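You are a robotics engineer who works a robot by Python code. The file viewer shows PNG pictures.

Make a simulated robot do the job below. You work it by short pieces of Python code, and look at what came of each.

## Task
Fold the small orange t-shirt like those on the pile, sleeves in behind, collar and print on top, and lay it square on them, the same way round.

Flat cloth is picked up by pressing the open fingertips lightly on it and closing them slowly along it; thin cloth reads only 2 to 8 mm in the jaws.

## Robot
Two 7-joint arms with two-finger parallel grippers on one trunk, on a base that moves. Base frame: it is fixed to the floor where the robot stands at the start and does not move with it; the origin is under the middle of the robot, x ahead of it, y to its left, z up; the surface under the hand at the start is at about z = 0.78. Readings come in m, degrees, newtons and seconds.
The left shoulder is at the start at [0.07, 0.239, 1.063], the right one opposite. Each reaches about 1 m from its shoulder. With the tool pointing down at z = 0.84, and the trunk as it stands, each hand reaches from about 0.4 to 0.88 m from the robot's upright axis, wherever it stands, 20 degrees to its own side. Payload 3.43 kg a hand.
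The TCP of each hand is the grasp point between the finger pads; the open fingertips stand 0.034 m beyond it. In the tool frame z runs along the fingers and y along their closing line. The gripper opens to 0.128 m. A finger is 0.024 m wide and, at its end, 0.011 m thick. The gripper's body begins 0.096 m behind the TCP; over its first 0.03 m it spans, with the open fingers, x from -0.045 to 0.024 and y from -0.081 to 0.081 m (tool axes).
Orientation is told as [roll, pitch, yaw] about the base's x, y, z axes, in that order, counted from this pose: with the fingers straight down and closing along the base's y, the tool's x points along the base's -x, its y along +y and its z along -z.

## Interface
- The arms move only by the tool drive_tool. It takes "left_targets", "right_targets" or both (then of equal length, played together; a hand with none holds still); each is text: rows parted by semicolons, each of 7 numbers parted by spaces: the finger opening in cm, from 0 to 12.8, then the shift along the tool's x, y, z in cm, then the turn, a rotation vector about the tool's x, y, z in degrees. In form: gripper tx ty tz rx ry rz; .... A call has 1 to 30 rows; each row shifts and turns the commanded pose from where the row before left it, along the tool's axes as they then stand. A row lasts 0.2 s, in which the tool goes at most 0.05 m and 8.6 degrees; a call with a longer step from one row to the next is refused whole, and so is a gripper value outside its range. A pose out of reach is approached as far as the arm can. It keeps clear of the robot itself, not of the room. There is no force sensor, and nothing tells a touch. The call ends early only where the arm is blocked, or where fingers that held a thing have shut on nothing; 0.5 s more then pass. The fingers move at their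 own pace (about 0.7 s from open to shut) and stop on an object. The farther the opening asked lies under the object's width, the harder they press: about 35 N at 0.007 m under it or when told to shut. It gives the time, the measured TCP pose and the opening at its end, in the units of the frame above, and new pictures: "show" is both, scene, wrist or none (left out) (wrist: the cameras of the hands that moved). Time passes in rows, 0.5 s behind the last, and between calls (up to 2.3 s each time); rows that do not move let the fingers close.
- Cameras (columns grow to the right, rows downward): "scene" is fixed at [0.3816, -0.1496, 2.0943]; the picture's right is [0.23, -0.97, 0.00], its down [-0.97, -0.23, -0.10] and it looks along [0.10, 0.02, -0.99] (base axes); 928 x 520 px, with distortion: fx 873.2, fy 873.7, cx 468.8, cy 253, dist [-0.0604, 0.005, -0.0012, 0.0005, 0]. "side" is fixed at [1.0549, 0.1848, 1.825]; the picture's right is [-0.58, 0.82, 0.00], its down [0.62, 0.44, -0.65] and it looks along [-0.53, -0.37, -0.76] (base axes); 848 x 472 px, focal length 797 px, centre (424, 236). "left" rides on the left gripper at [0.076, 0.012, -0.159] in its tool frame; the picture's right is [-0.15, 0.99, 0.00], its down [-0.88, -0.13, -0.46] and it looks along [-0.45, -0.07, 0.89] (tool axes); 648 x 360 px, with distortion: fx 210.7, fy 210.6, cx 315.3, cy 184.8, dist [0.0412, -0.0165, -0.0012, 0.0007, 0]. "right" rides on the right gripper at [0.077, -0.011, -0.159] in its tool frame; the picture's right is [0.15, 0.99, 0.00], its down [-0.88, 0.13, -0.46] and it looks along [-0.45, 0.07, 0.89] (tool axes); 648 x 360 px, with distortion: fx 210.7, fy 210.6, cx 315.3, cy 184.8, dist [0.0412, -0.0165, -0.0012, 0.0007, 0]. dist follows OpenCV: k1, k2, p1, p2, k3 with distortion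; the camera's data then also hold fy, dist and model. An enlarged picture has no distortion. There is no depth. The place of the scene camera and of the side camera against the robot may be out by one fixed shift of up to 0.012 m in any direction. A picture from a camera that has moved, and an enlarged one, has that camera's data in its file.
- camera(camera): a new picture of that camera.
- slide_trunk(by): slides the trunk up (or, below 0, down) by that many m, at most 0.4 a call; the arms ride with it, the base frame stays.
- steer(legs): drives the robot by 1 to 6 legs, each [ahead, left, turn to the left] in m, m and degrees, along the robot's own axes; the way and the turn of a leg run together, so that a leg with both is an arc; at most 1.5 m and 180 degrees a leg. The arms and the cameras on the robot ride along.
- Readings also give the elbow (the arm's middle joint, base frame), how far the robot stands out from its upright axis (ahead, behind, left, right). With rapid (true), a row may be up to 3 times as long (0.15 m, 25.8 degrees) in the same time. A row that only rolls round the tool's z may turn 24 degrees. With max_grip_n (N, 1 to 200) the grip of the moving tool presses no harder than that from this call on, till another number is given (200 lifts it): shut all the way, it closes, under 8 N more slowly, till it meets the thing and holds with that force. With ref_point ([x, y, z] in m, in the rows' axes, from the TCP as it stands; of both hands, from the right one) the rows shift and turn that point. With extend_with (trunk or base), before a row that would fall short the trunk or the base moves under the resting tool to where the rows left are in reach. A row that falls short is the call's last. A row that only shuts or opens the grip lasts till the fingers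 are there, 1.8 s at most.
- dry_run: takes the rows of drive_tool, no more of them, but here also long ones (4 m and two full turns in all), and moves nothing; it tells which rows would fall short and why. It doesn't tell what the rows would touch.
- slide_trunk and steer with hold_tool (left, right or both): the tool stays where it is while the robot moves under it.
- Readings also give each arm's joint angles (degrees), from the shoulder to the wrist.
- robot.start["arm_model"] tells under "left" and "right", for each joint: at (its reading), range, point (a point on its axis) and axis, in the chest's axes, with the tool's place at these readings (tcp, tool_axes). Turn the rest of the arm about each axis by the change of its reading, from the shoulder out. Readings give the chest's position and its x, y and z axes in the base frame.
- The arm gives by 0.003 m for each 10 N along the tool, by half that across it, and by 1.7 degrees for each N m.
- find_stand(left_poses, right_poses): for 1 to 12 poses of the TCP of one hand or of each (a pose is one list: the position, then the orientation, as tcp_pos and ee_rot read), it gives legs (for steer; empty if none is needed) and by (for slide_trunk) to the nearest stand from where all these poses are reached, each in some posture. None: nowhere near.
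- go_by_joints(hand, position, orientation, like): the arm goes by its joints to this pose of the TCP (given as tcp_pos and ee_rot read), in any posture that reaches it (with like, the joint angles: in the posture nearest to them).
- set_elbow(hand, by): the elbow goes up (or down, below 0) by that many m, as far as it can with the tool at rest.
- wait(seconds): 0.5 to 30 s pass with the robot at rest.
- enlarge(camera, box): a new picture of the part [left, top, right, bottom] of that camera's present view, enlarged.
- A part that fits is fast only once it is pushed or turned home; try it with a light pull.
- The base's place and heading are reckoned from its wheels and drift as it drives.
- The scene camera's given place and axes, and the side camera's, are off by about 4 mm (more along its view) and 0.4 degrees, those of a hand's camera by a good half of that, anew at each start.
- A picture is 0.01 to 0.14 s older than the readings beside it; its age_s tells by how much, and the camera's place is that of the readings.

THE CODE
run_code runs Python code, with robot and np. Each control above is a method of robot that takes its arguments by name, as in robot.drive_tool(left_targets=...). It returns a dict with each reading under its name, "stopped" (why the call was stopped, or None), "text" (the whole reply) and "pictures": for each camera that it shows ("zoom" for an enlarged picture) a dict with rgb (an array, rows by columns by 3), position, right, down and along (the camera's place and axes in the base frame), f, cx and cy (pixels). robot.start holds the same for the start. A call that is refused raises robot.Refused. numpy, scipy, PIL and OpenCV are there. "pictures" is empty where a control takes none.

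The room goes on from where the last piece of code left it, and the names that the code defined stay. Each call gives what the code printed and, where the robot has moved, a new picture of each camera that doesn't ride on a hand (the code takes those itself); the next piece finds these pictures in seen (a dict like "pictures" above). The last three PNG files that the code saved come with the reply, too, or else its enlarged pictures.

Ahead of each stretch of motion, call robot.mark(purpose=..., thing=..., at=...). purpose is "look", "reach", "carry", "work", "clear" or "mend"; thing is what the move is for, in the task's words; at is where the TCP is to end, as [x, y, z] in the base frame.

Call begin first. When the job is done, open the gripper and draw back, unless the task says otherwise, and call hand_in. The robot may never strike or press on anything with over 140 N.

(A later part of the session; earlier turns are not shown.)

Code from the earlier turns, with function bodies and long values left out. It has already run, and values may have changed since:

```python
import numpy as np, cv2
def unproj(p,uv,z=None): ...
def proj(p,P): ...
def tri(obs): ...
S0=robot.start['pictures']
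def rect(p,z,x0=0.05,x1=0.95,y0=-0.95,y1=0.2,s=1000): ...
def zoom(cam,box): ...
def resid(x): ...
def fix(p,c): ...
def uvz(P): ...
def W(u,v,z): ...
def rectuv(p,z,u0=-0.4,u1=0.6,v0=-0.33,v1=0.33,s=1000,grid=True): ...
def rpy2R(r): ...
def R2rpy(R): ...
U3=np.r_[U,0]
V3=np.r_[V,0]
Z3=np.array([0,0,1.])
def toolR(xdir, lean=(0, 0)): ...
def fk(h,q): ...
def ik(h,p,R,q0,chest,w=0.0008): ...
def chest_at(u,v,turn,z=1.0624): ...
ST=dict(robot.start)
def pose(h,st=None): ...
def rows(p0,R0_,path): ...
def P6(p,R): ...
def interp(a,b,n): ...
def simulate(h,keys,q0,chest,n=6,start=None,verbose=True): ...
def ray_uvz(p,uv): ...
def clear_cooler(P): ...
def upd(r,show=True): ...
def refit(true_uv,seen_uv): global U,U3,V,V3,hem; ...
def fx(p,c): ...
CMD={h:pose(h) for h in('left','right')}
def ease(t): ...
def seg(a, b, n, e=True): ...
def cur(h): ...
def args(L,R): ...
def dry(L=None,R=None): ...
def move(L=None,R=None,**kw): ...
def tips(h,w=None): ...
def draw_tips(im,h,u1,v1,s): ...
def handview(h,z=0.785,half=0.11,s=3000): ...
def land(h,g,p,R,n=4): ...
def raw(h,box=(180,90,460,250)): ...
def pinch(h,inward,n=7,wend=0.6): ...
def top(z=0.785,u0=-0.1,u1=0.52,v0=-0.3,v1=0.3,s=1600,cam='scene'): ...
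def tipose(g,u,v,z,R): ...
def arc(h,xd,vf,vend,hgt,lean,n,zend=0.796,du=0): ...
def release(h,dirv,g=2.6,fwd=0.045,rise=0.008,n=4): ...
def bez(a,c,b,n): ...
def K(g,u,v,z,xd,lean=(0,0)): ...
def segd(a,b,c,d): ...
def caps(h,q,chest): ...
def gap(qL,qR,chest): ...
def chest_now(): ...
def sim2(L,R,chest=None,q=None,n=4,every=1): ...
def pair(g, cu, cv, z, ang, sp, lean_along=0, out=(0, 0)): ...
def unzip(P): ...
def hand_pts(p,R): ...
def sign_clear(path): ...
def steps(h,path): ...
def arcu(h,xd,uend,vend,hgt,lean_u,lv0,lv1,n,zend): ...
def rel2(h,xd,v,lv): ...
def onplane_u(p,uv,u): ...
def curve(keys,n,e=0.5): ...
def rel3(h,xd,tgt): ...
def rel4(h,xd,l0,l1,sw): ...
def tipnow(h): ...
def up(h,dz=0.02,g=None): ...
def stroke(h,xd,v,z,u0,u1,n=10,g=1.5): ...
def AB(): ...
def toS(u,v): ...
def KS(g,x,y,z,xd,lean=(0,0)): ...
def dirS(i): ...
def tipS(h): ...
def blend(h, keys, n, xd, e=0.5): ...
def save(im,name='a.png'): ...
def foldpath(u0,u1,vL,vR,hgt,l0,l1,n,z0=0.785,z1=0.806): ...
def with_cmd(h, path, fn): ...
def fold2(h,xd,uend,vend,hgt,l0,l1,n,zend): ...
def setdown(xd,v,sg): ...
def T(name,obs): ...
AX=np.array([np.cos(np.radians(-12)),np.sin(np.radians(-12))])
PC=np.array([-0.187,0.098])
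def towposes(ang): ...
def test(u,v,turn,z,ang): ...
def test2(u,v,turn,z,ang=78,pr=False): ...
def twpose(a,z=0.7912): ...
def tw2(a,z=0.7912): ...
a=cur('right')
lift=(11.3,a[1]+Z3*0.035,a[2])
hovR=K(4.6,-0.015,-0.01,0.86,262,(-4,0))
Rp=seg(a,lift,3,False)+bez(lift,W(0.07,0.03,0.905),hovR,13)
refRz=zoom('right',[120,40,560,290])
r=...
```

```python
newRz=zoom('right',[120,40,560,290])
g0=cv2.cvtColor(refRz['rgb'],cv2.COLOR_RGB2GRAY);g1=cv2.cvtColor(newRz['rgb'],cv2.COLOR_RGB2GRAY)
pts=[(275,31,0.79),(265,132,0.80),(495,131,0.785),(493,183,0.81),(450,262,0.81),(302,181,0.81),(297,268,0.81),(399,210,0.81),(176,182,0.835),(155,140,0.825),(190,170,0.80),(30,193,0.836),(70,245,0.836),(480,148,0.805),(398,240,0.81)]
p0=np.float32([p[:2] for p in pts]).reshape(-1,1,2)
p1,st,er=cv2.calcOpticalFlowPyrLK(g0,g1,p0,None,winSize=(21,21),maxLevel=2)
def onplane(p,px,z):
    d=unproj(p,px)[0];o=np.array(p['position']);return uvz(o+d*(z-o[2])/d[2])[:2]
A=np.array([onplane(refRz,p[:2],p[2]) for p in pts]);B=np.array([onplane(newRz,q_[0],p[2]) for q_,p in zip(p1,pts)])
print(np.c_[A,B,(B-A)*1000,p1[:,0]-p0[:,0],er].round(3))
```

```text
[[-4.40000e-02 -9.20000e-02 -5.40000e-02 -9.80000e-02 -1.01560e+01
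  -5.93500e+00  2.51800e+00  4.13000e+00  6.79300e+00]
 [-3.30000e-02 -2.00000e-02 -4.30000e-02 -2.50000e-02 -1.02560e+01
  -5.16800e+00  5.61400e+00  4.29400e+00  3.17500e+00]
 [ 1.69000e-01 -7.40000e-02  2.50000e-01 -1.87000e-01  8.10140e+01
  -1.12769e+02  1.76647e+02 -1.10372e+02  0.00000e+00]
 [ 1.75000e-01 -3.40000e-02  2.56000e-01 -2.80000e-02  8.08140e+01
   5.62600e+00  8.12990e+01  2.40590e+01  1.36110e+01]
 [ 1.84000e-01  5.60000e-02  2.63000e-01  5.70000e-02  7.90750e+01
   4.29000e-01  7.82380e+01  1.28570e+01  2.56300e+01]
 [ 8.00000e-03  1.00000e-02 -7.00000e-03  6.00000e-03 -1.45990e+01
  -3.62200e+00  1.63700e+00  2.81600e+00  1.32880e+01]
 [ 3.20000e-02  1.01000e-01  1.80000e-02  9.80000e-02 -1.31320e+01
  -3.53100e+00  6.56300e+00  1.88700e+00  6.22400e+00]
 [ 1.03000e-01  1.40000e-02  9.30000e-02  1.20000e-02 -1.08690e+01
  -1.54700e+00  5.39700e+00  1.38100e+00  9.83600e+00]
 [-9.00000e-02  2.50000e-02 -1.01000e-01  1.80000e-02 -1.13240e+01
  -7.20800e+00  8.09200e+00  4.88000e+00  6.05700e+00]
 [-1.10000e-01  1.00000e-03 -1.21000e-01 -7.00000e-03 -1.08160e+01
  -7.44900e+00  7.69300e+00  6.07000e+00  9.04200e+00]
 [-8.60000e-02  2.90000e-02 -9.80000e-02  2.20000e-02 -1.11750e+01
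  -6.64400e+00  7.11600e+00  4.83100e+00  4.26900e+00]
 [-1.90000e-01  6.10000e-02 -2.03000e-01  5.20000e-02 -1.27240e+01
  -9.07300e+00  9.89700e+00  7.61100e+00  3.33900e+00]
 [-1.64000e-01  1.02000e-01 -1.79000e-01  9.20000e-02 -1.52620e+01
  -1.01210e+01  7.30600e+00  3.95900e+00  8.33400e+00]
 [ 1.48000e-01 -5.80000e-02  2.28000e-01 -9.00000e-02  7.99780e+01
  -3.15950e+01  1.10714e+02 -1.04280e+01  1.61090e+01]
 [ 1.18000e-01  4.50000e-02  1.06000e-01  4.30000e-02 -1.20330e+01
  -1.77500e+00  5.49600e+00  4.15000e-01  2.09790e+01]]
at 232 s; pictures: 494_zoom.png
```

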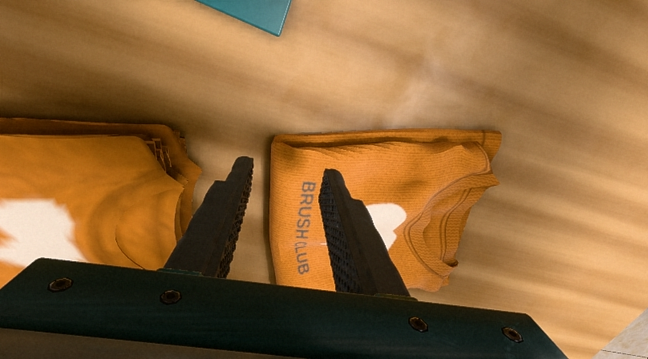

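```python
np.set_printoptions(suppress=True)
init=(p0+np.float32([5,2])).copy()
p1,st,er=cv2.calcOpticalFlowPyrLK(g0,g1,p0,init,winSize=(19,19),maxLevel=0,flags=cv2.OPTFLOW_USE_INITIAL_FLOW)
B=np.array([onplane(newRz,q_[0],p[2]) for q_,p in zip(p1,pts)])
print(np.c_[A,(B-A)*1000,er].round(3))
ok=np.linalg.norm(B-A,axis=1)<0.025
refit(A[ok],B[ok])
print(tipnow('left'),tipnow('right'))
for h in('left','right'):
    R_=CMD[h][1];print(h,'xdir',np.degrees(np.arctan2(R_[:,0]@V3,R_[:,0]@U3)).round(1))
im=top(0.805,-0.10,0.25,-0.12,0.2,2400)
save(im,'a.png')
zl=zoom('left',[180,40,540,240]);save(rectuv(zl,0.805,-0.10,0.25,-0.12,0.2,2400),'b.png')
save(rectuv(newRz,0.805,-0.10,0.25,-0.12,0.2,2400),'c.png')
```

```text
[[ -0.044  -0.092  -8.291  -5.819   5.566]
 [ -0.033  -0.02  -10.224  -5.233   2.987]
 [  0.169  -0.074  56.619  -7.862  42.49 ]
 [  0.175  -0.034  53.429   9.969  20.585]
 [  0.184   0.056 -10.338   0.601  48.338]
 [  0.008   0.01  -10.597  -4.388   5.723]
 [  0.032   0.101 -13.125  -3.515   6.074]
 [  0.103   0.014 -10.821  -1.551   9.415]
 [ -0.09    0.025 -11.35   -7.265   5.923]
 [ -0.11    0.001 -10.891  -7.433   9.327]
 [ -0.086   0.029 -11.082  -6.683   4.028]
 [ -0.19    0.061 -12.7    -9.082   3.366]
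 [ -0.164   0.102 -15.176 -10.01    8.263]
 [  0.148  -0.058  26.66   16.208  29.952]
 [  0.118   0.045 -12.088  -1.813  21.307]]
frame [ 0.4128 -0.4778] turn -2.37 res [ 0.0002  0.0002 -0.0001  0.0002 -0.0009 -0.0017 -0.0001 -0.0003 -0.0003
 -0.0002 -0.0002 -0.0002  0.0002 -0.0001 -0.      0.0003 -0.0004 -0.0002
 -0.0005  0.0007  0.0015  0.0013  0.0005 -0.    ]
[0.04071147 0.10778534 0.94520052] [-0.01971479 -0.01141455  0.86018204]
left xdir 53.5
right xdir -97.5
at 232 s; pictures: a.png, b.png, c.png
```

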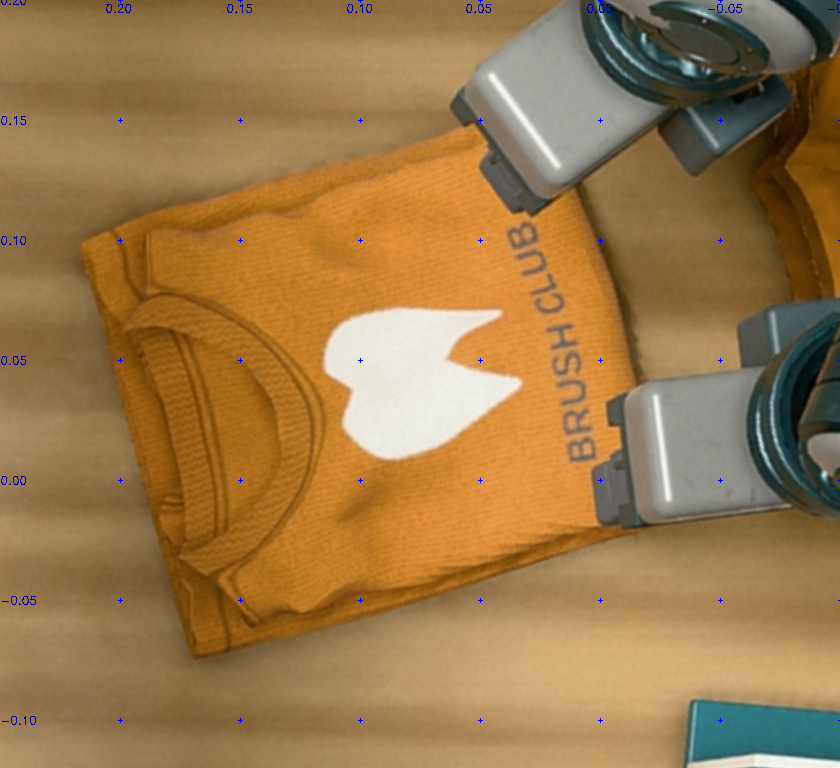

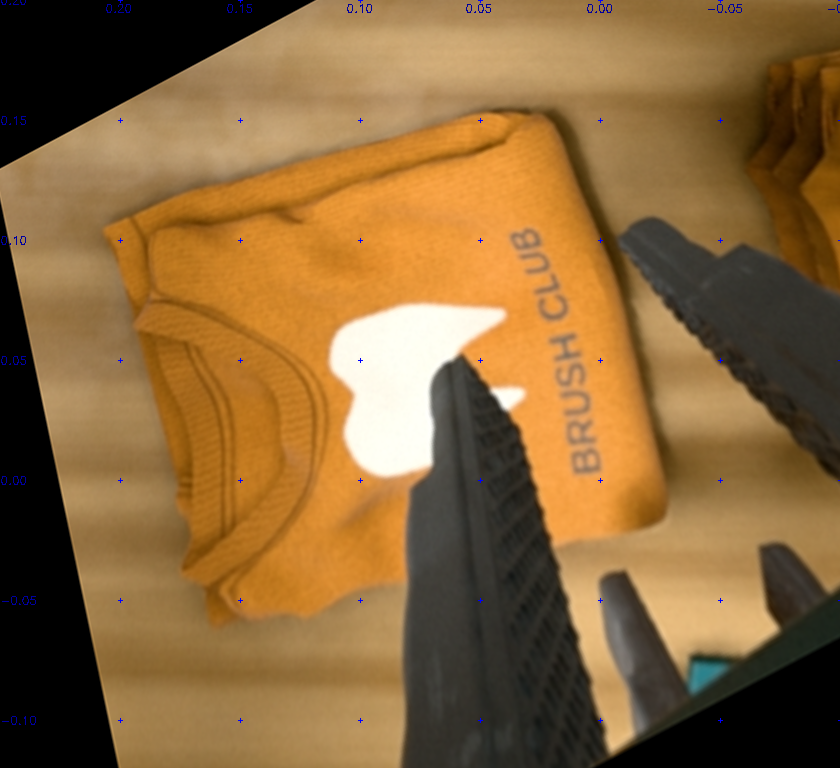

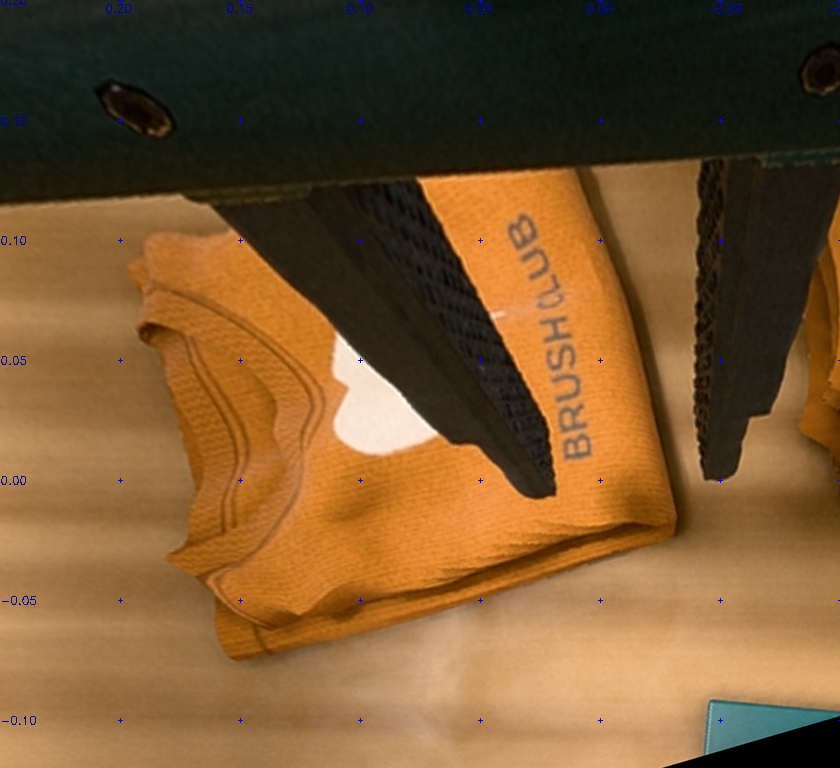

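```python
def dv(a): return np.array([np.cos(np.radians(a)),np.sin(np.radians(a))])
e_=dv(-16);n_=dv(74)
def G(g,p,z,side,ang=74,la=9,out=3):
    # side +1: left (far), -1: right (near); la: lean toward the fold's outside
    n=dv(ang);e=dv(ang-90);return K(g,p[0],p[1],z,ang if side>0 else ang+180,tuple(-e*la+n*side*out))
pL=np.array([0.010,0.123])+e_*0.006+[0,0.002];pR=np.array([-0.024,0.005])+e_*0.006
aL=G(4.3,pL,0.7850,1);aR=G(4.3,pR,0.7860,-1)
hL=(4.3,aL[1]+Z3*0.035,aL[2]);hR=(4.3,aR[1]+Z3*0.035,aR[2])
Lp=bez(cur('left'),hL[1]+Z3*0.06+V3*0.01,hL,7)+seg(hL,aL,5);Rp=bez(cur('right'),hR[1]+Z3*0.03-V3*0.004,hR,7)+seg(hR,aR,5)
print(steps('left',Lp),steps('right',Rp),sign_clear(Rp));sim2(Lp,Rp,every=2)
t=dry(Lp,Rp)
if 'every row' in t:
    robot.mark(purpose='reach',thing='fold of the orange t-shirt',at=list(map(float,aL[1])))
    move(Lp,Rp)
    save(zoom('left',[200,60,460,220])['rgb'],'a.png');save(zoom('right',[200,60,460,220])['rgb'],'b.png')
    save(top(0.805,-0.10,0.25,-0.12,0.2,2400),'c.png')
```

```text
[0.023 4.031] [0.009 1.799] 0.06
0 L [ 86.  49. -99. 122.  82. -81. -33.] [0.35 0.22 1.26] R [  88.    0. -114.  104.   83.  -63.   58.] [-0.31 -0.16  1.26] err 0.0 (np.float64(0.039), 'box', 'wrist') cooler 0.10
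2 L [  83.   46. -101.  115.   82.  -79.  -43.] [0.33 0.22 1.24] R [  87.    1. -114.  102.   84.  -62.   53.] [-0.32 -0.17  1.25] err 0.0 (np.float64(0.042), 'box', 'wrist') cooler 0.09
4 L [  80.   42. -103.  108.   82.  -78.  -53.] [0.3  0.21 1.22] R [  85.    1. -114.  100.   84.  -60.   48.] [-0.32 -0.17  1.24] err 0.0 (np.float64(0.04), 'box', 'box') cooler 0.08
6 L [  77.   40. -104.  104.   82.  -77.  -59.] [0.29 0.21 1.2 ] R [  83.    2. -114.   99.   84.  -58.   44.] [-0.32 -0.17  1.23] err 0.0 (np.float64(0.036), 'box', 'box') cooler 0.08
8 L [  76.   40. -105.  103.   81.  -76.  -59.] [0.29 0.21 1.2 ] R [  82.    1. -115.   98.   83.  -58.   43.] [-0.32 -0.17  1.22] err 0.0 (np.float64(0.036), 'box', 'box') cooler 0.07
10 L [  75.   39. -105.  102.   80.  -75.  -60.] [0.29 0.21 1.19] R [  81.    1. -116.   96.   82.  -57.   43.] [-0.31 -0.17  1.21] err 0.0 (np.float64(0.036), 'box', 'box') cooler 0.06
11 L [  75.   39. -105.  101.   80.  -75.  -60.] [0.28 0.21 1.18] R [  80.    1. -116.   96.   81.  -56.   43.] [-0.31 -0.17  1.2 ] err 0.0 (np.float64(0.036), 'box', 'box') cooler 0.06
dry: every row is in reach
stopped: None t 234.7
left uvz [0.0111 0.1269 0.8197] rot [-9.1, -2.8, 171.6] w 0.0448 q [74.6, 39.5, -105.2, 102.0, 79.3, -74.9, -59.6] elb [0.29 0.2  1.19]
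right uvz [-0.0232  0.0029  0.8201] rot [9.0, -3.1, -8.9] w 0.0426 q [80.4, 0.6, -116.4, 96.2, 81.0, -56.7, 43.6] elb [-0.31 -0.17  1.2 ]
left meas-cmd mm (u,v,z) [-0.1  0.4  1.2] deg 0.21
right meas-cmd mm (u,v,z) [ 0.6 -0.2  0.6] deg 0.11
at 235 s; pictures: scene, side, a.png, b.png, c.png
```

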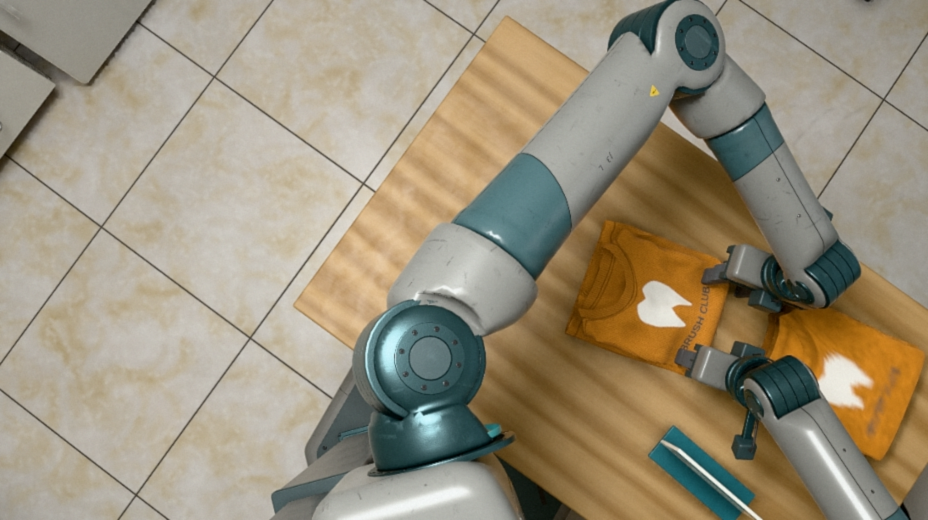

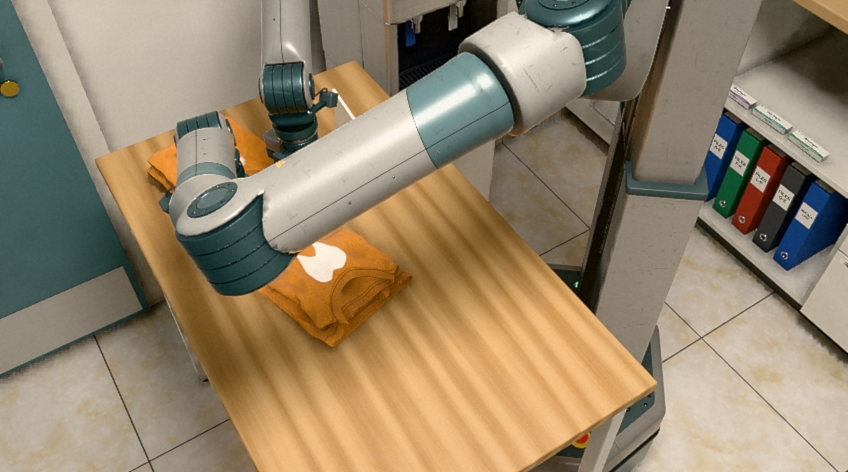

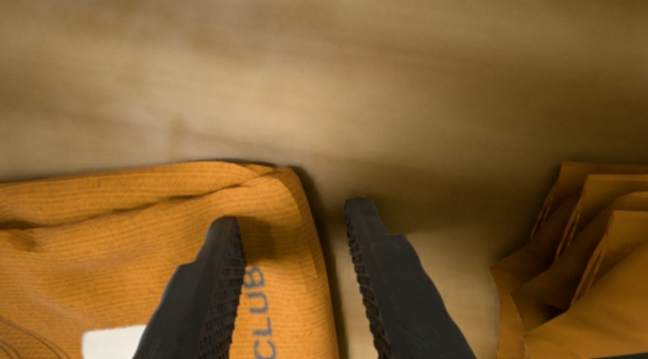

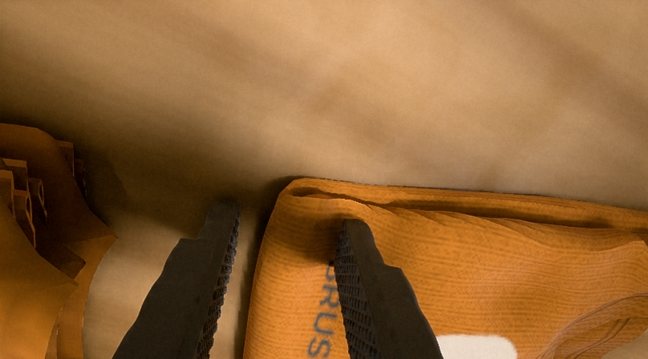

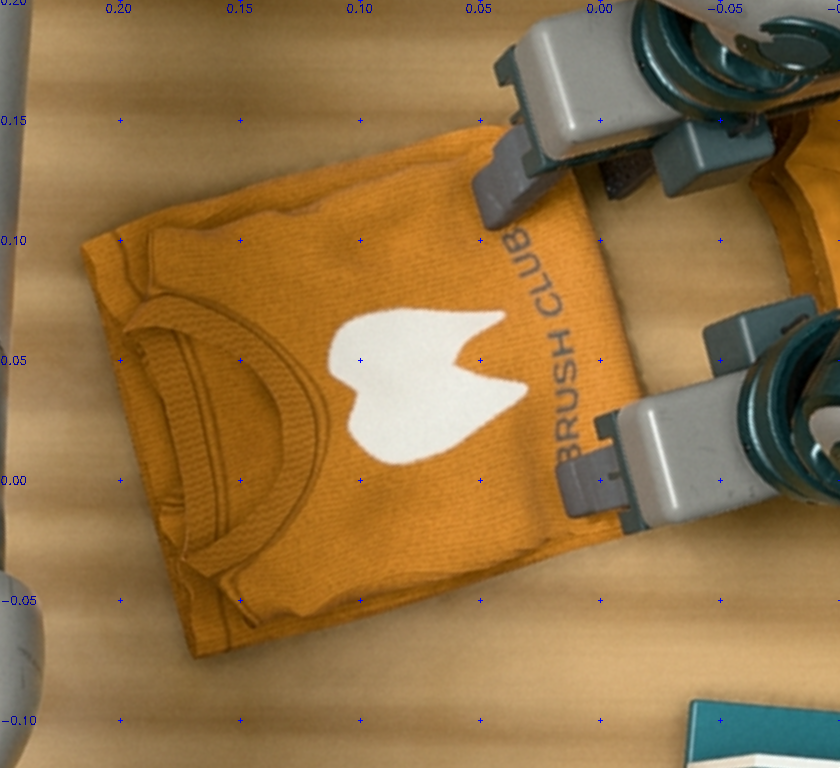

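```python
E3=U3*e_[0]+V3*e_[1]
def scoop(h,g0,n=7,wend=0.9):
    g,p,R=cur(h);y=R[:,1]*np.sign(R[:,1]@E3);out=[]
    for g in np.linspace(g0,1.5,n)[1:]: out.append((g,p+y*(g0-g)/200-Z3*0.0008*(g0-g)/(g0-1.5),R))
    out.append((0,p+y*(g0-wend)/200-Z3*0.001,R));out+=[out[-1]]*2
    return out
move(scoop('left',4.45),scoop('right',4.3))
save(zoom('left',[200,60,460,220])['rgb'],'a.png');save(zoom('right',[200,60,460,220])['rgb'],'b.png')
save(top(0.805,-0.10,0.25,-0.12,0.2,2400),'c.png')
```

```text
stopped: None t 236.5
left uvz [0.0262 0.1225 0.8238] rot [-8.7, -2.8, 171.6] w 0.0068 q [74.6, 41.7, -105.4, 105.0, 78.3, -74.8, -58.6] elb [0.3  0.2  1.19]
right uvz [-0.0091 -0.0011  0.8236] rot [9.2, -3.1, -9.1] w 0.0068 q [80.3, -0.4, -116.0, 97.2, 80.3, -57.2, 45.8] elb [-0.31 -0.17  1.2 ]
left meas-cmd mm (u,v,z) [-1.8  0.7  3.5] deg 0.36
right meas-cmd mm (u,v,z) [-1.4  0.5  2.4] deg 0.29
at 238 s; pictures: scene, side, a.png, b.png, c.png
```

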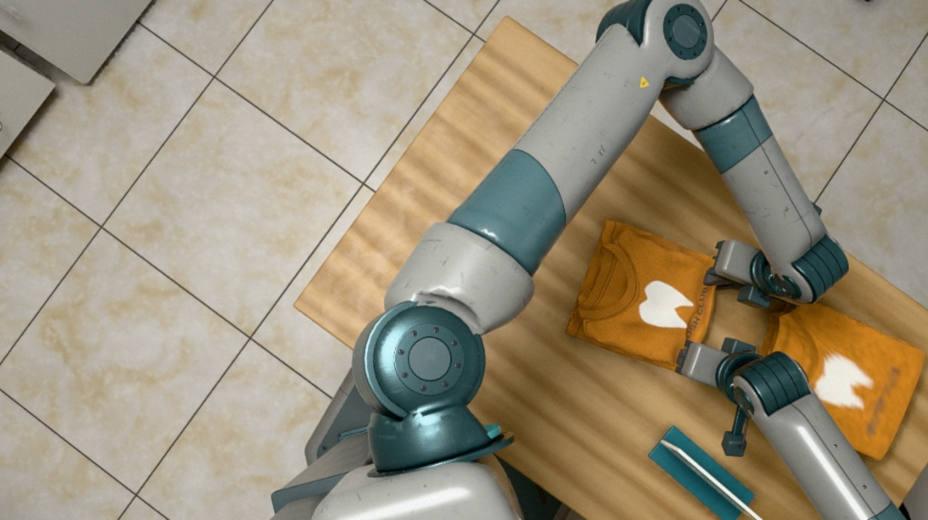

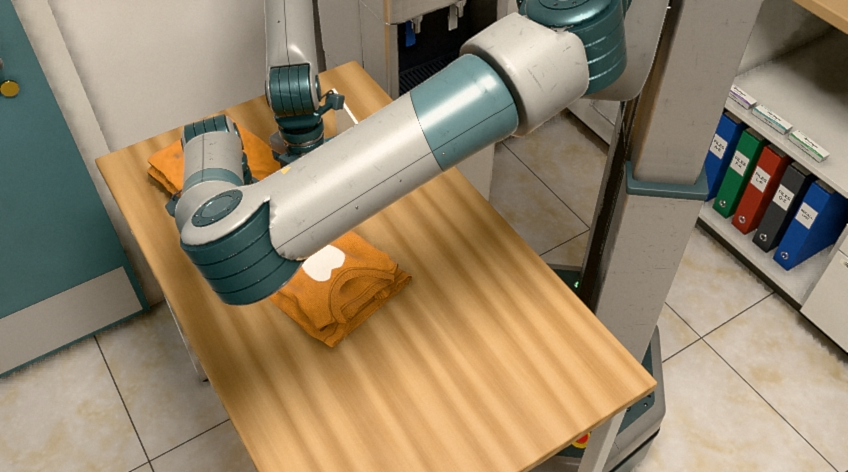

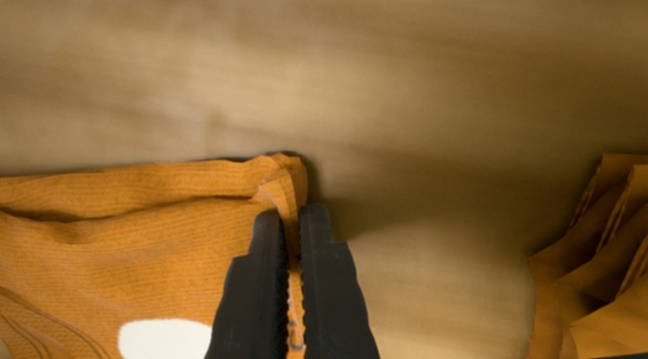

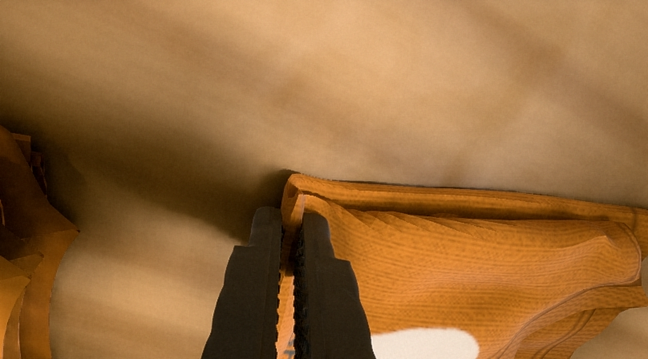

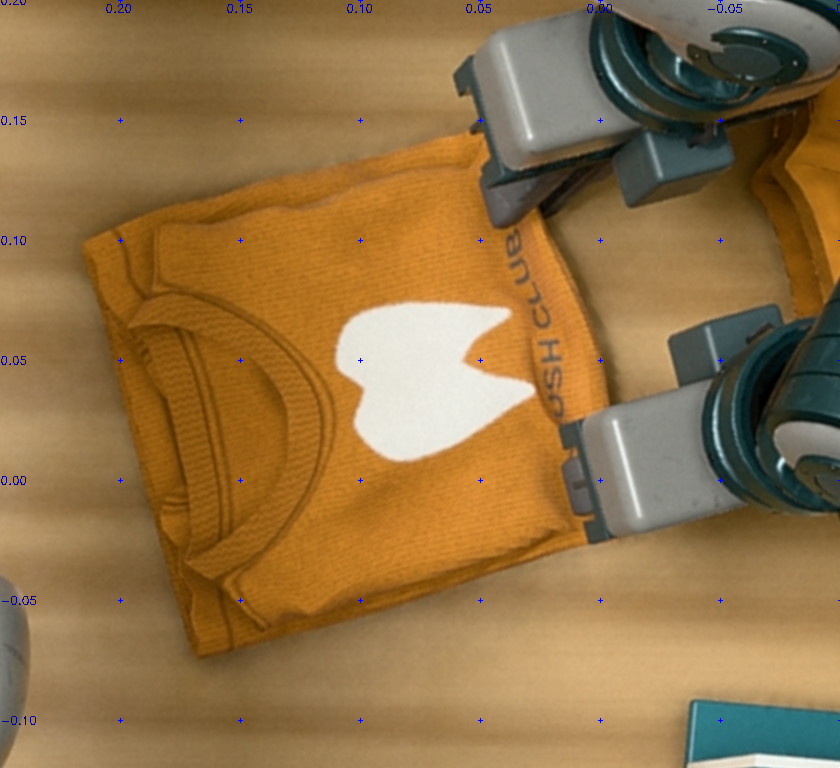

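```python
tl,tr=tipnow('left'),tipnow('right');c0=(tl+tr)[:2]/2;SP=np.linalg.norm((tl-tr)[:2]);d=(tl-tr)[:2];a0=np.degrees(np.arctan2(d[1],d[0]))
NX=dv(78);t0=(c0-PC)@AX;n0=(c0-PC)@NX;print(tl,tr,SP,a0,t0,n0)
def tow(t,n,z,ang,g=0,la=9,sp=None,dz=(0,0)):
    c=PC+AX*t+NX*n;sp=sp or SP
    return G(g,c+dv(ang)*sp/2,z+dz[0],1,ang+(74-a0),la),G(g,c-dv(ang)*sp/2,z+dz[1],-1,ang+(74-a0),la)
ks=[(t0,n0,0.788,a0),(t0-0.010,n0,0.825,a0),(0.165,0.003,0.866,a0+1),(0.11,0.001,0.880,77),(0.04,0,0.874,78)]
P=[tow(*k) for k in curve(ks,14,0.55)];Lp=[p[0] for p in P];Rp=[p[1] for p in P]
print(steps('left',Lp),steps('right',Rp),sign_clear(Rp))
Pend=[tow(*k) for k in curve([ks[-1],(-0.03,0,0.862,78),(-0.085,0,0.850,78)],8)]
t=dry(Lp+[p[0] for p in Pend],Rp+[p[1] for p in Pend])
if 'every row' in t:
    robot.mark(purpose='carry',thing='folded orange t-shirt, onto the pile',at=list(map(float,Pend[-1][1][1])))
    move(Lp,Rp)
    save(zoom('left',[60,40,520,290])['rgb'],'a.png');save(zoom('right',[120,40,580,290])['rgb'],'b.png')
    save(top(0.835,-0.35,0.15,-0.08,0.26,1800),'c.png')
```

```text
[0.03264002 0.11858384 0.78677544] [-0.00211135 -0.00134903  0.78765817] 0.1248661337364795 73.84069207129123 0.20603247570408162 0.0035311293585681886
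[0.022 0.874] [0.02  0.874] 0.067
dry: every row is in reach
stopped: None t 242.9
left uvz [-0.1402  0.1529  0.9079] rot [-8.8, -2.9, 167.6] w 0.0065 q [82.0, 22.9, -99.7, 81.2, 90.0, -83.4, -70.2] elb [0.16 0.18 1.23]
right uvz [-0.1673  0.0273  0.908 ] rot [9.1, -2.9, -13.1] w 0.0065 q [88.2, 14.1, -110.5, 94.6, 93.2, -62.2, 27.9] elb [-0.39 -0.24  1.26]
left meas-cmd mm (u,v,z) [-0.5 -0.7  0.4] deg 0.31
right meas-cmd mm (u,v,z) [-0.9 -0.7  0.5] deg 0.13
at 243 s; pictures: scene, side, a.png, b.png, c.png
```

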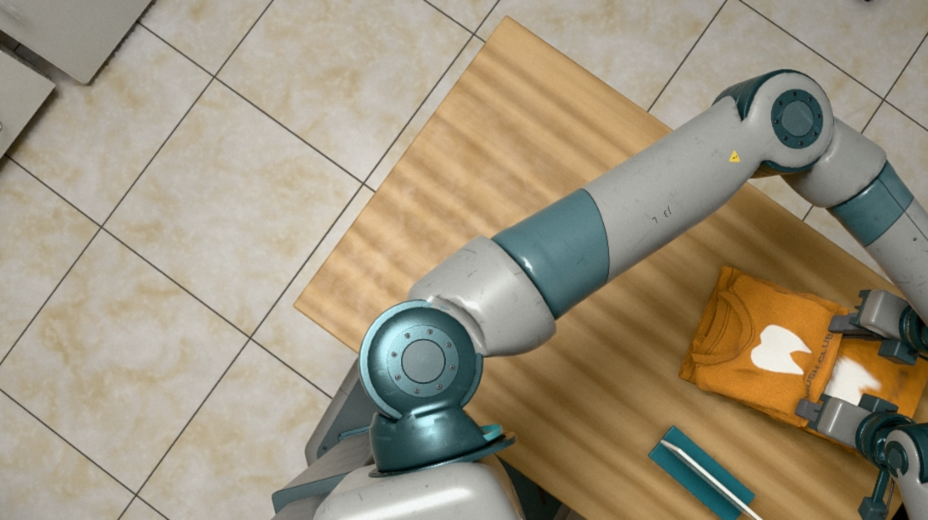

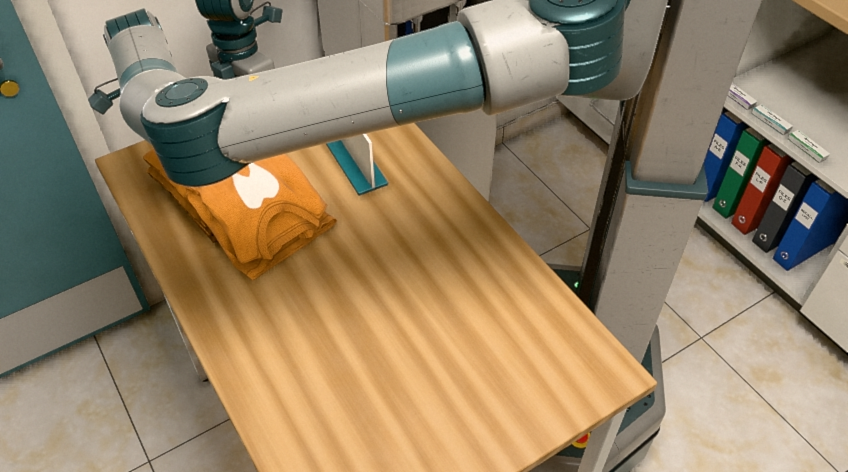

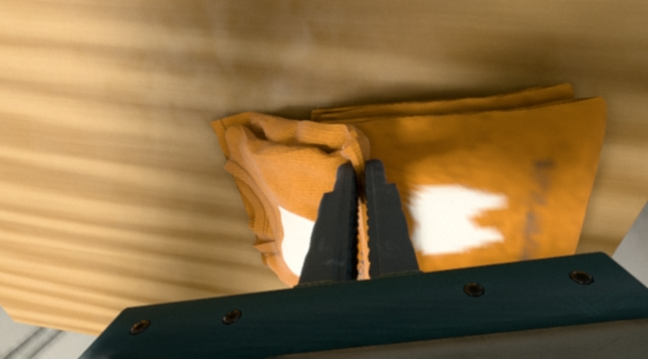

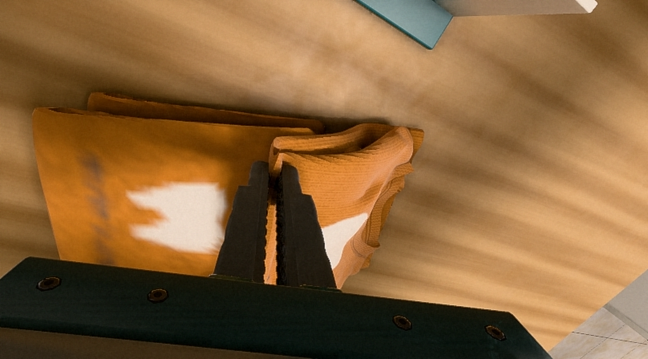

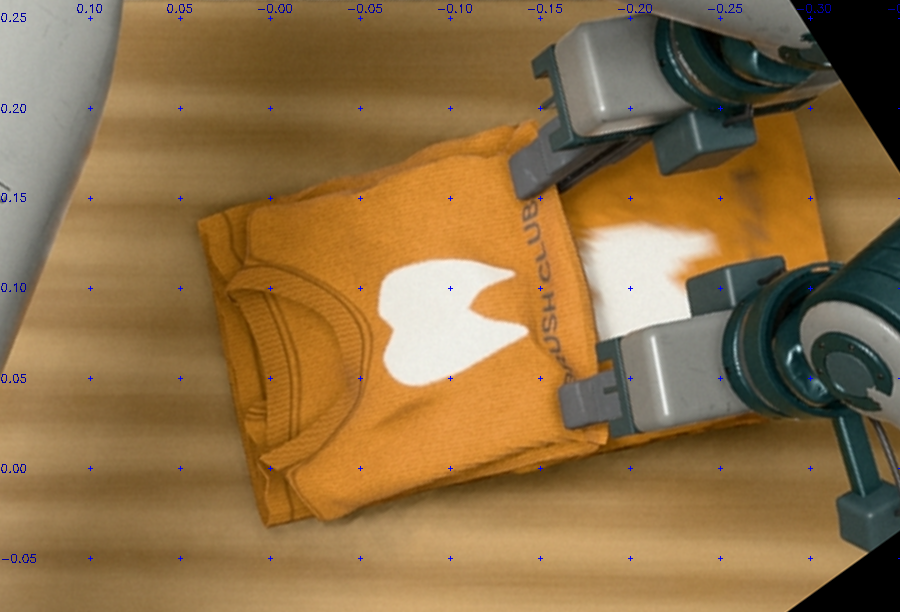

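```python
zl=zoom('left',[60,40,520,290]);zr=zoom('right',[120,40,580,290])
save(np.vstack([rectuv(zl,0.835,-0.38,0.08,-0.04,0.25,1800),rectuv(zr,0.835,-0.38,0.08,-0.04,0.25,1800)]),'a.png')
s0=fx(S0['scene'],'scene');save(rectuv(s0,0.835,-0.35,0.15,-0.08,0.26,1800),'b.png')
print(uvz(s0['position']))
save(zoom('side',[110,110,350,290])['rgb'],'c.png')
```

```text
[ 0.27505379 -0.16257813  2.09539961]
at 243 s; pictures: a.png, b.png, c.png
```

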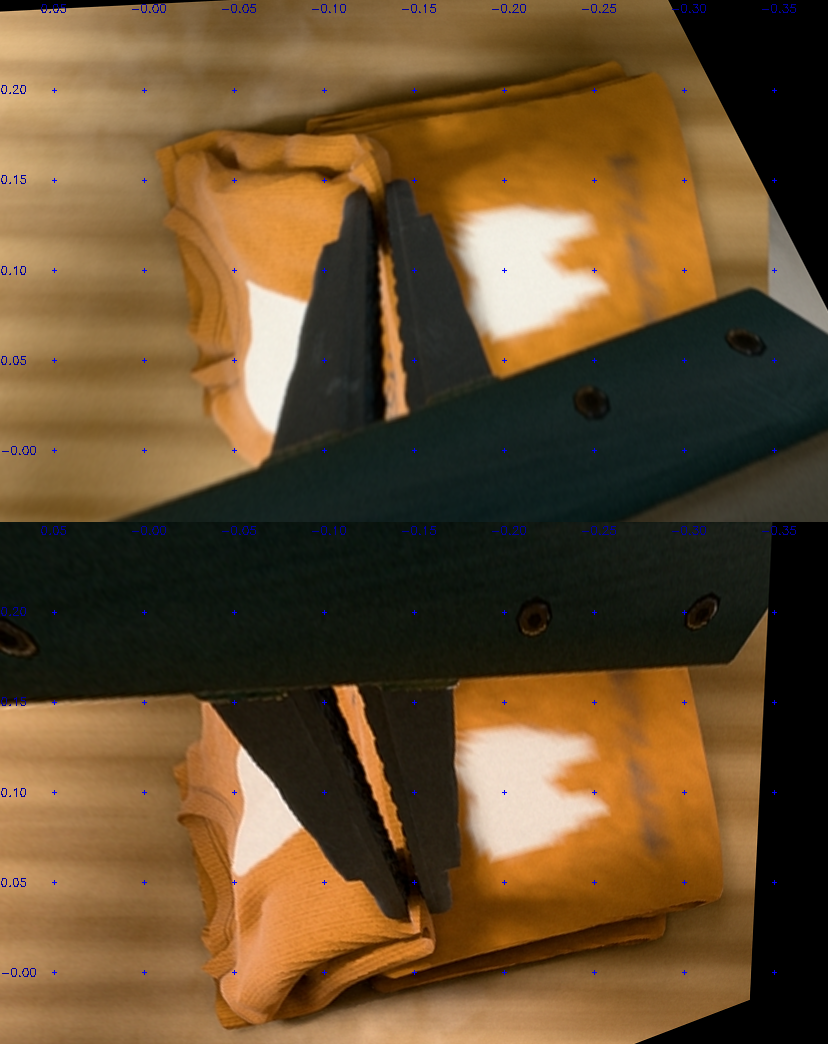

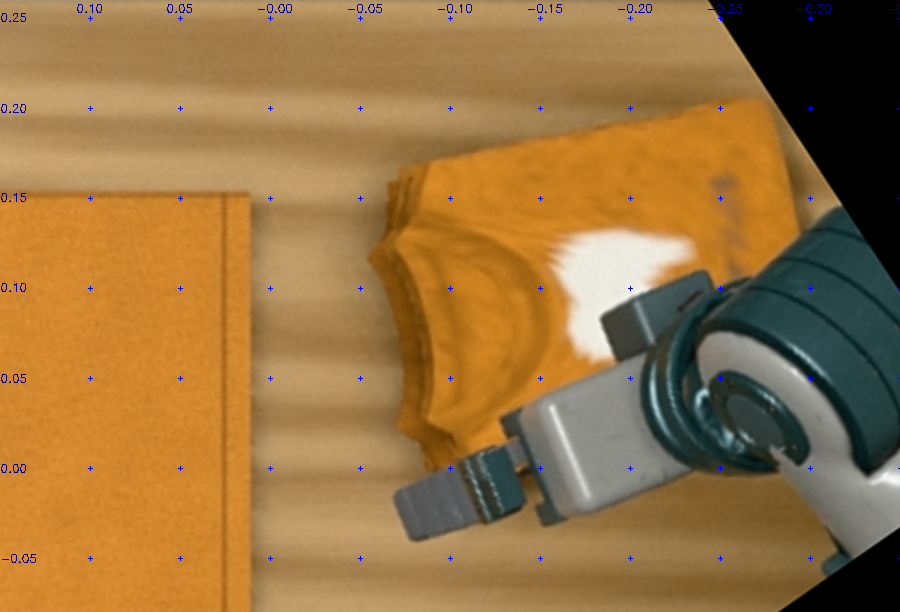

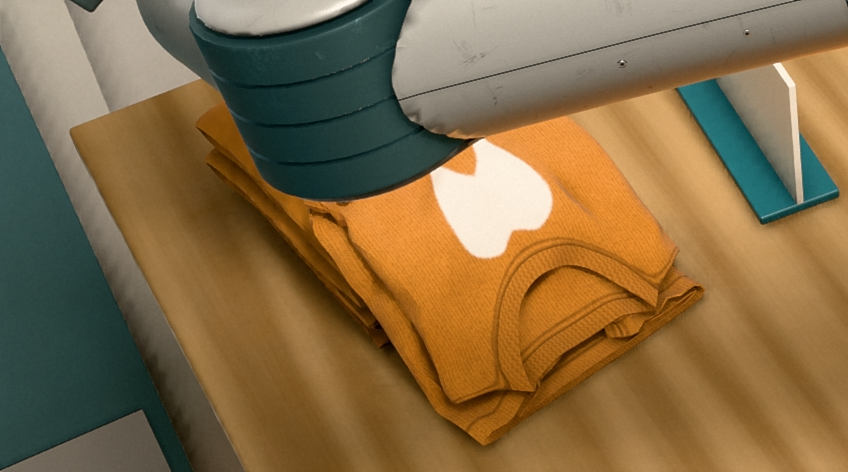

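```python
now=robot.camera(camera='side')['pictures']['side']['rgb'];old=S0['side']['rgb']
def crop(im,b,s=6): return cv2.resize(np.ascontiguousarray(im[b[1]:b[3],b[0]:b[2]]),None,fx=s,fy=s,interpolation=cv2.INTER_CUBIC)
b=[135,135,235,250]
save(np.hstack([crop(old,b),crop(now,b)]),'a.png')
nows=robot.camera(camera='scene')['pictures']['scene']['rgb']
b=[780,280,928,480]
save(np.hstack([crop(S0['scene']['rgb'],b,4),crop(nows,b,4)]),'b.png')
```

```text
at 243 s; pictures: a.png, b.png
```

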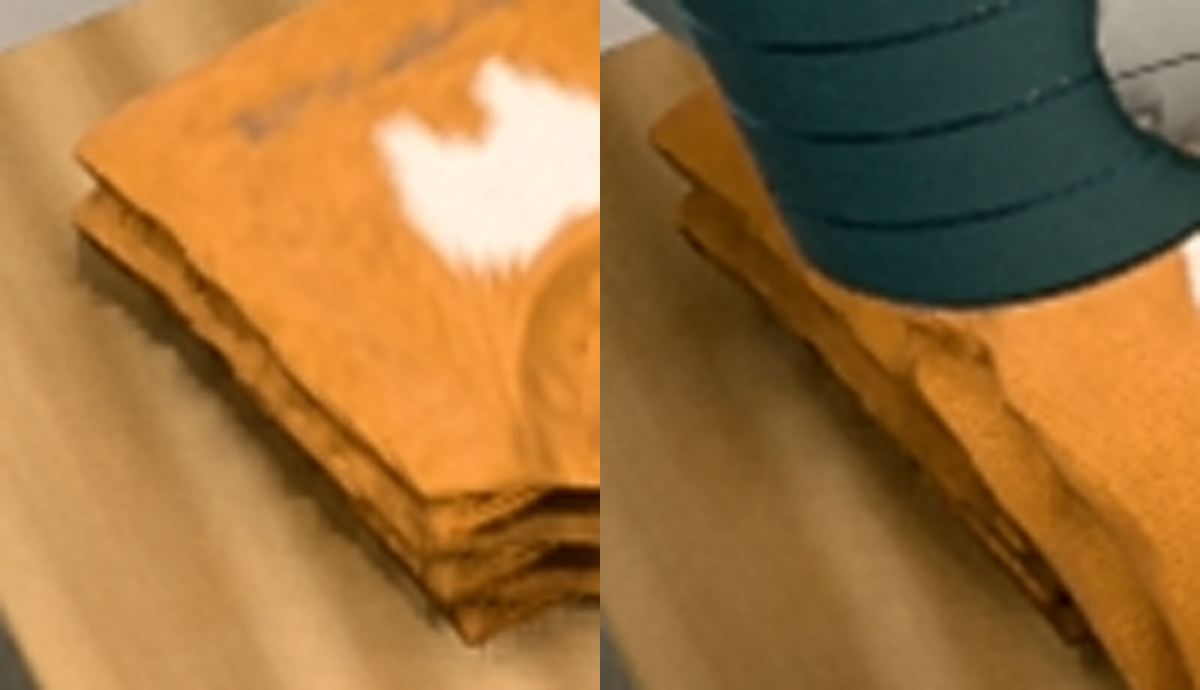

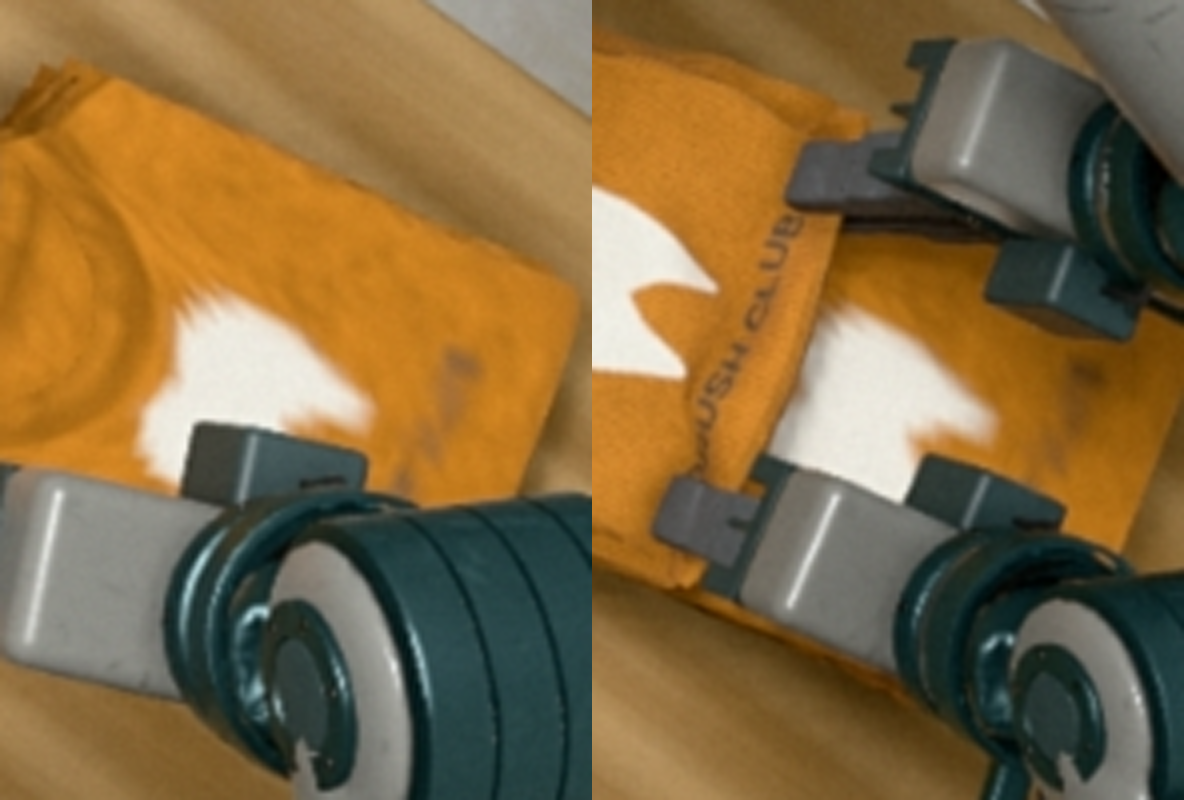

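```python
ks=[(0.04,0,0.874,78,9),(0.072,0,0.905,78,11),(0.098,0,0.95,78,14),(0.100,0,0.998,78,16)]
P=[tow(k[0],k[1],k[2],k[3],la=k[4]) for k in curve(ks,10,0.6)];Lp=[p[0] for p in P];Rp=[p[1] for p in P]
Pend=[tow(k[0],k[1],k[2],k[3],la=k[4]) for k in curve([ks[-1],(0.03,0,0.995,78,16),(-0.04,0,0.94,78,14),(-0.085,0,0.88,78,10),(-0.10,0,0.85,78,8)],14)]
print(steps('left',Lp),steps('right',Rp));sim2(Lp+[p[0] for p in Pend],Rp+[p[1] for p in Pend],every=3)
t=dry(Lp+[p[0] for p in Pend],Rp+[p[1] for p in Pend])
```

```text
[0.019 1.129] [0.019 1.129]
0 L [  82.   23. -100.   81.   91.  -84.  -71.] [0.16 0.19 1.23] R [  88.   14. -110.   95.   94.  -62.   28.] [-0.39 -0.23  1.27] err 0.0 (np.float64(0.036), 'box', 'box') cooler 0.05
3 L [ 85.  26. -99.  88.  93. -88. -68.] [0.18 0.2  1.25] R [  90.   13. -108.   98.   96.  -63.   31.] [-0.39 -0.23  1.28] err 0.0 (np.float64(0.036), 'box', 'box') cooler 0.05
6 L [ 89.  28. -99.  91.  97. -93. -67.] [0.19 0.2  1.28] R [  93.   14. -104.  101.  101.  -65.   32.] [-0.39 -0.23  1.3 ] err 0.0 (np.float64(0.036), 'box', 'box') cooler 0.05
9 L [ 92.  28. -98.  90. 100. -97. -66.] [0.19 0.2  1.3 ] R [  95.   15. -102.  101.  105.  -67.   31.] [-0.39 -0.23  1.32] err 0.0 (np.float64(0.036), 'box', 'box') cooler 0.04
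12 L [ 91.  21. -97.  80. 100. -98. -71.] [0.14 0.19 1.29] R [  95.   18. -102.   96.  107.  -70.   23.] [-0.41 -0.25  1.32] err 0.0 (np.float64(0.036), 'box', 'box') cooler 0.03
15 L [ 89.  13. -98.  65.  99. -97. -77.] [0.09 0.16 1.28] R [  93.   20. -102.   90.  107.  -71.   15.] [-0.42 -0.26  1.3 ] err 0.0 (np.float64(0.036), 'box', 'box') cooler 0.01
18 L [ 85.   5. -99.  49.  96. -93. -85.] [0.04 0.13 1.25] R [  89.   20. -104.   83.  104.  -70.    8.] [-0.42 -0.26  1.27] err 0.0 (np.float64(0.036), 'box', 'box') cooler 0.01
21 L [ 81.  -1. -99.  36.  94. -87. -92.] [0.01 0.09 1.21] R [  86.   19. -107.   77.  100.  -67.    5.] [-0.41 -0.26  1.25] err 0.0 (np.float64(0.036), 'box', 'box') cooler 0.02
23 L [ 78.  -4. -99.  30.  94. -84. -96.] [-0.    0.07  1.2 ] R [  84.   18. -108.   75.   98.  -66.    4.] [-0.41 -0.26  1.24] err 0.0 (np.float64(0.036), 'box', 'box') cooler 0.02
dry: every row is in reach
at 243 s; pictures: scene, side
```

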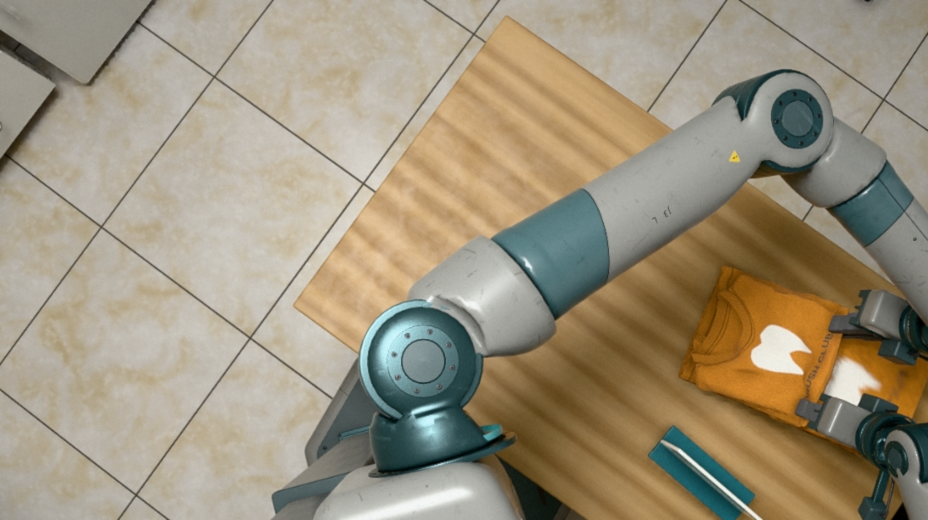

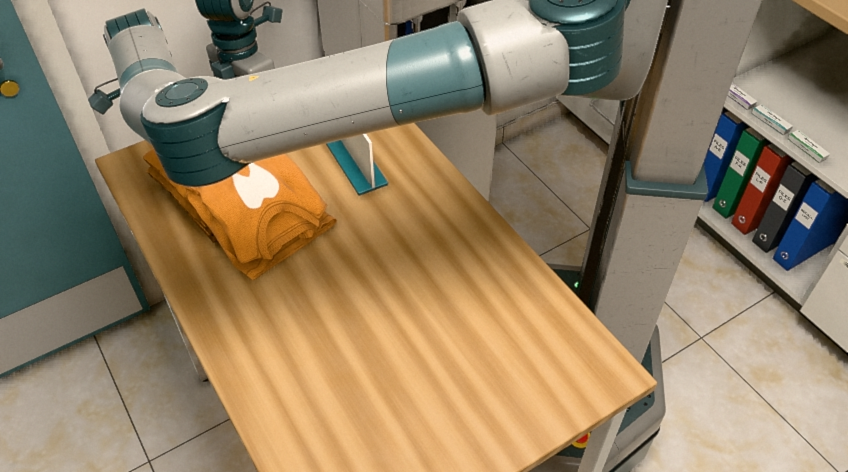

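```python
robot.mark(purpose='carry',thing='folded orange t-shirt, lifted over the edge of the pile',at=list(map(float,Rp[-1][1])))
keep={h:CMD[h] for h in CMD}
r=robot.set_elbow(hand='right',by=0.06);upd(r)
print({h:((pose(h)[0]-keep[h][0])*1000).round(1) for h in keep})
CMD['right']=keep['right'] if np.linalg.norm(pose('right')[0]-keep['right'][0])<0.002 else pose('right')
CMD['left']=keep['left']
t=dry(Lp+[p[0] for p in Pend],Rp+[p[1] for p in Pend])
if 'every row' in t:
    move(Lp,Rp)
    save(zoom('left',[60,20,560,300])['rgb'],'a.png');save(zoom('right',[80,20,580,300])['rgb'],'b.png')
    save(zoom('scene',[700,250,928,480])['rgb'],'c.png')
```

```text
stopped: None t 244.1
left uvz [-0.14    0.1535  0.9076] rot [-8.7, -2.8, 167.6] w 0.0065 q [82.1, 22.9, -99.8, 81.2, 90.1, -83.3, -70.3] elb [0.16 0.18 1.23]
right uvz [-0.1663  0.0278  0.9076] rot [9.0, -2.9, -13.1] w 0.0065 q [96.2, 10.1, -122.4, 94.7, 102.0, -51.4, 26.3] elb [-0.37 -0.22  1.32]
{'left': array([-0.2, -0.2,  0.1]), 'right': array([-0.1,  0.2,  0.1])}
dry: every row is in reach
stopped: None t 247.3
left uvz [-0.0861  0.1413  1.0309] rot [-16.0, -3.1, 167.7] w 0.0065 q [92.2, 27.9, -97.8, 91.0, 100.9, -96.5, -66.1] elb [0.19 0.2  1.3 ]
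right uvz [-0.1128  0.015   1.0298] rot [16.1, -3.1, -13.2] w 0.0065 q [104.3, 12.2, -113.5, 101.5, 114.2, -56.8, 26.8] elb [-0.38 -0.23  1.38]
left meas-cmd mm (u,v,z) [-1.1 -0.6  0.3] deg 0.18
right meas-cmd mm (u,v,z) [-1.1 -1.3 -0.8] deg 0.17
at 248 s; pictures: scene, side, a.png, b.png, c.png
```

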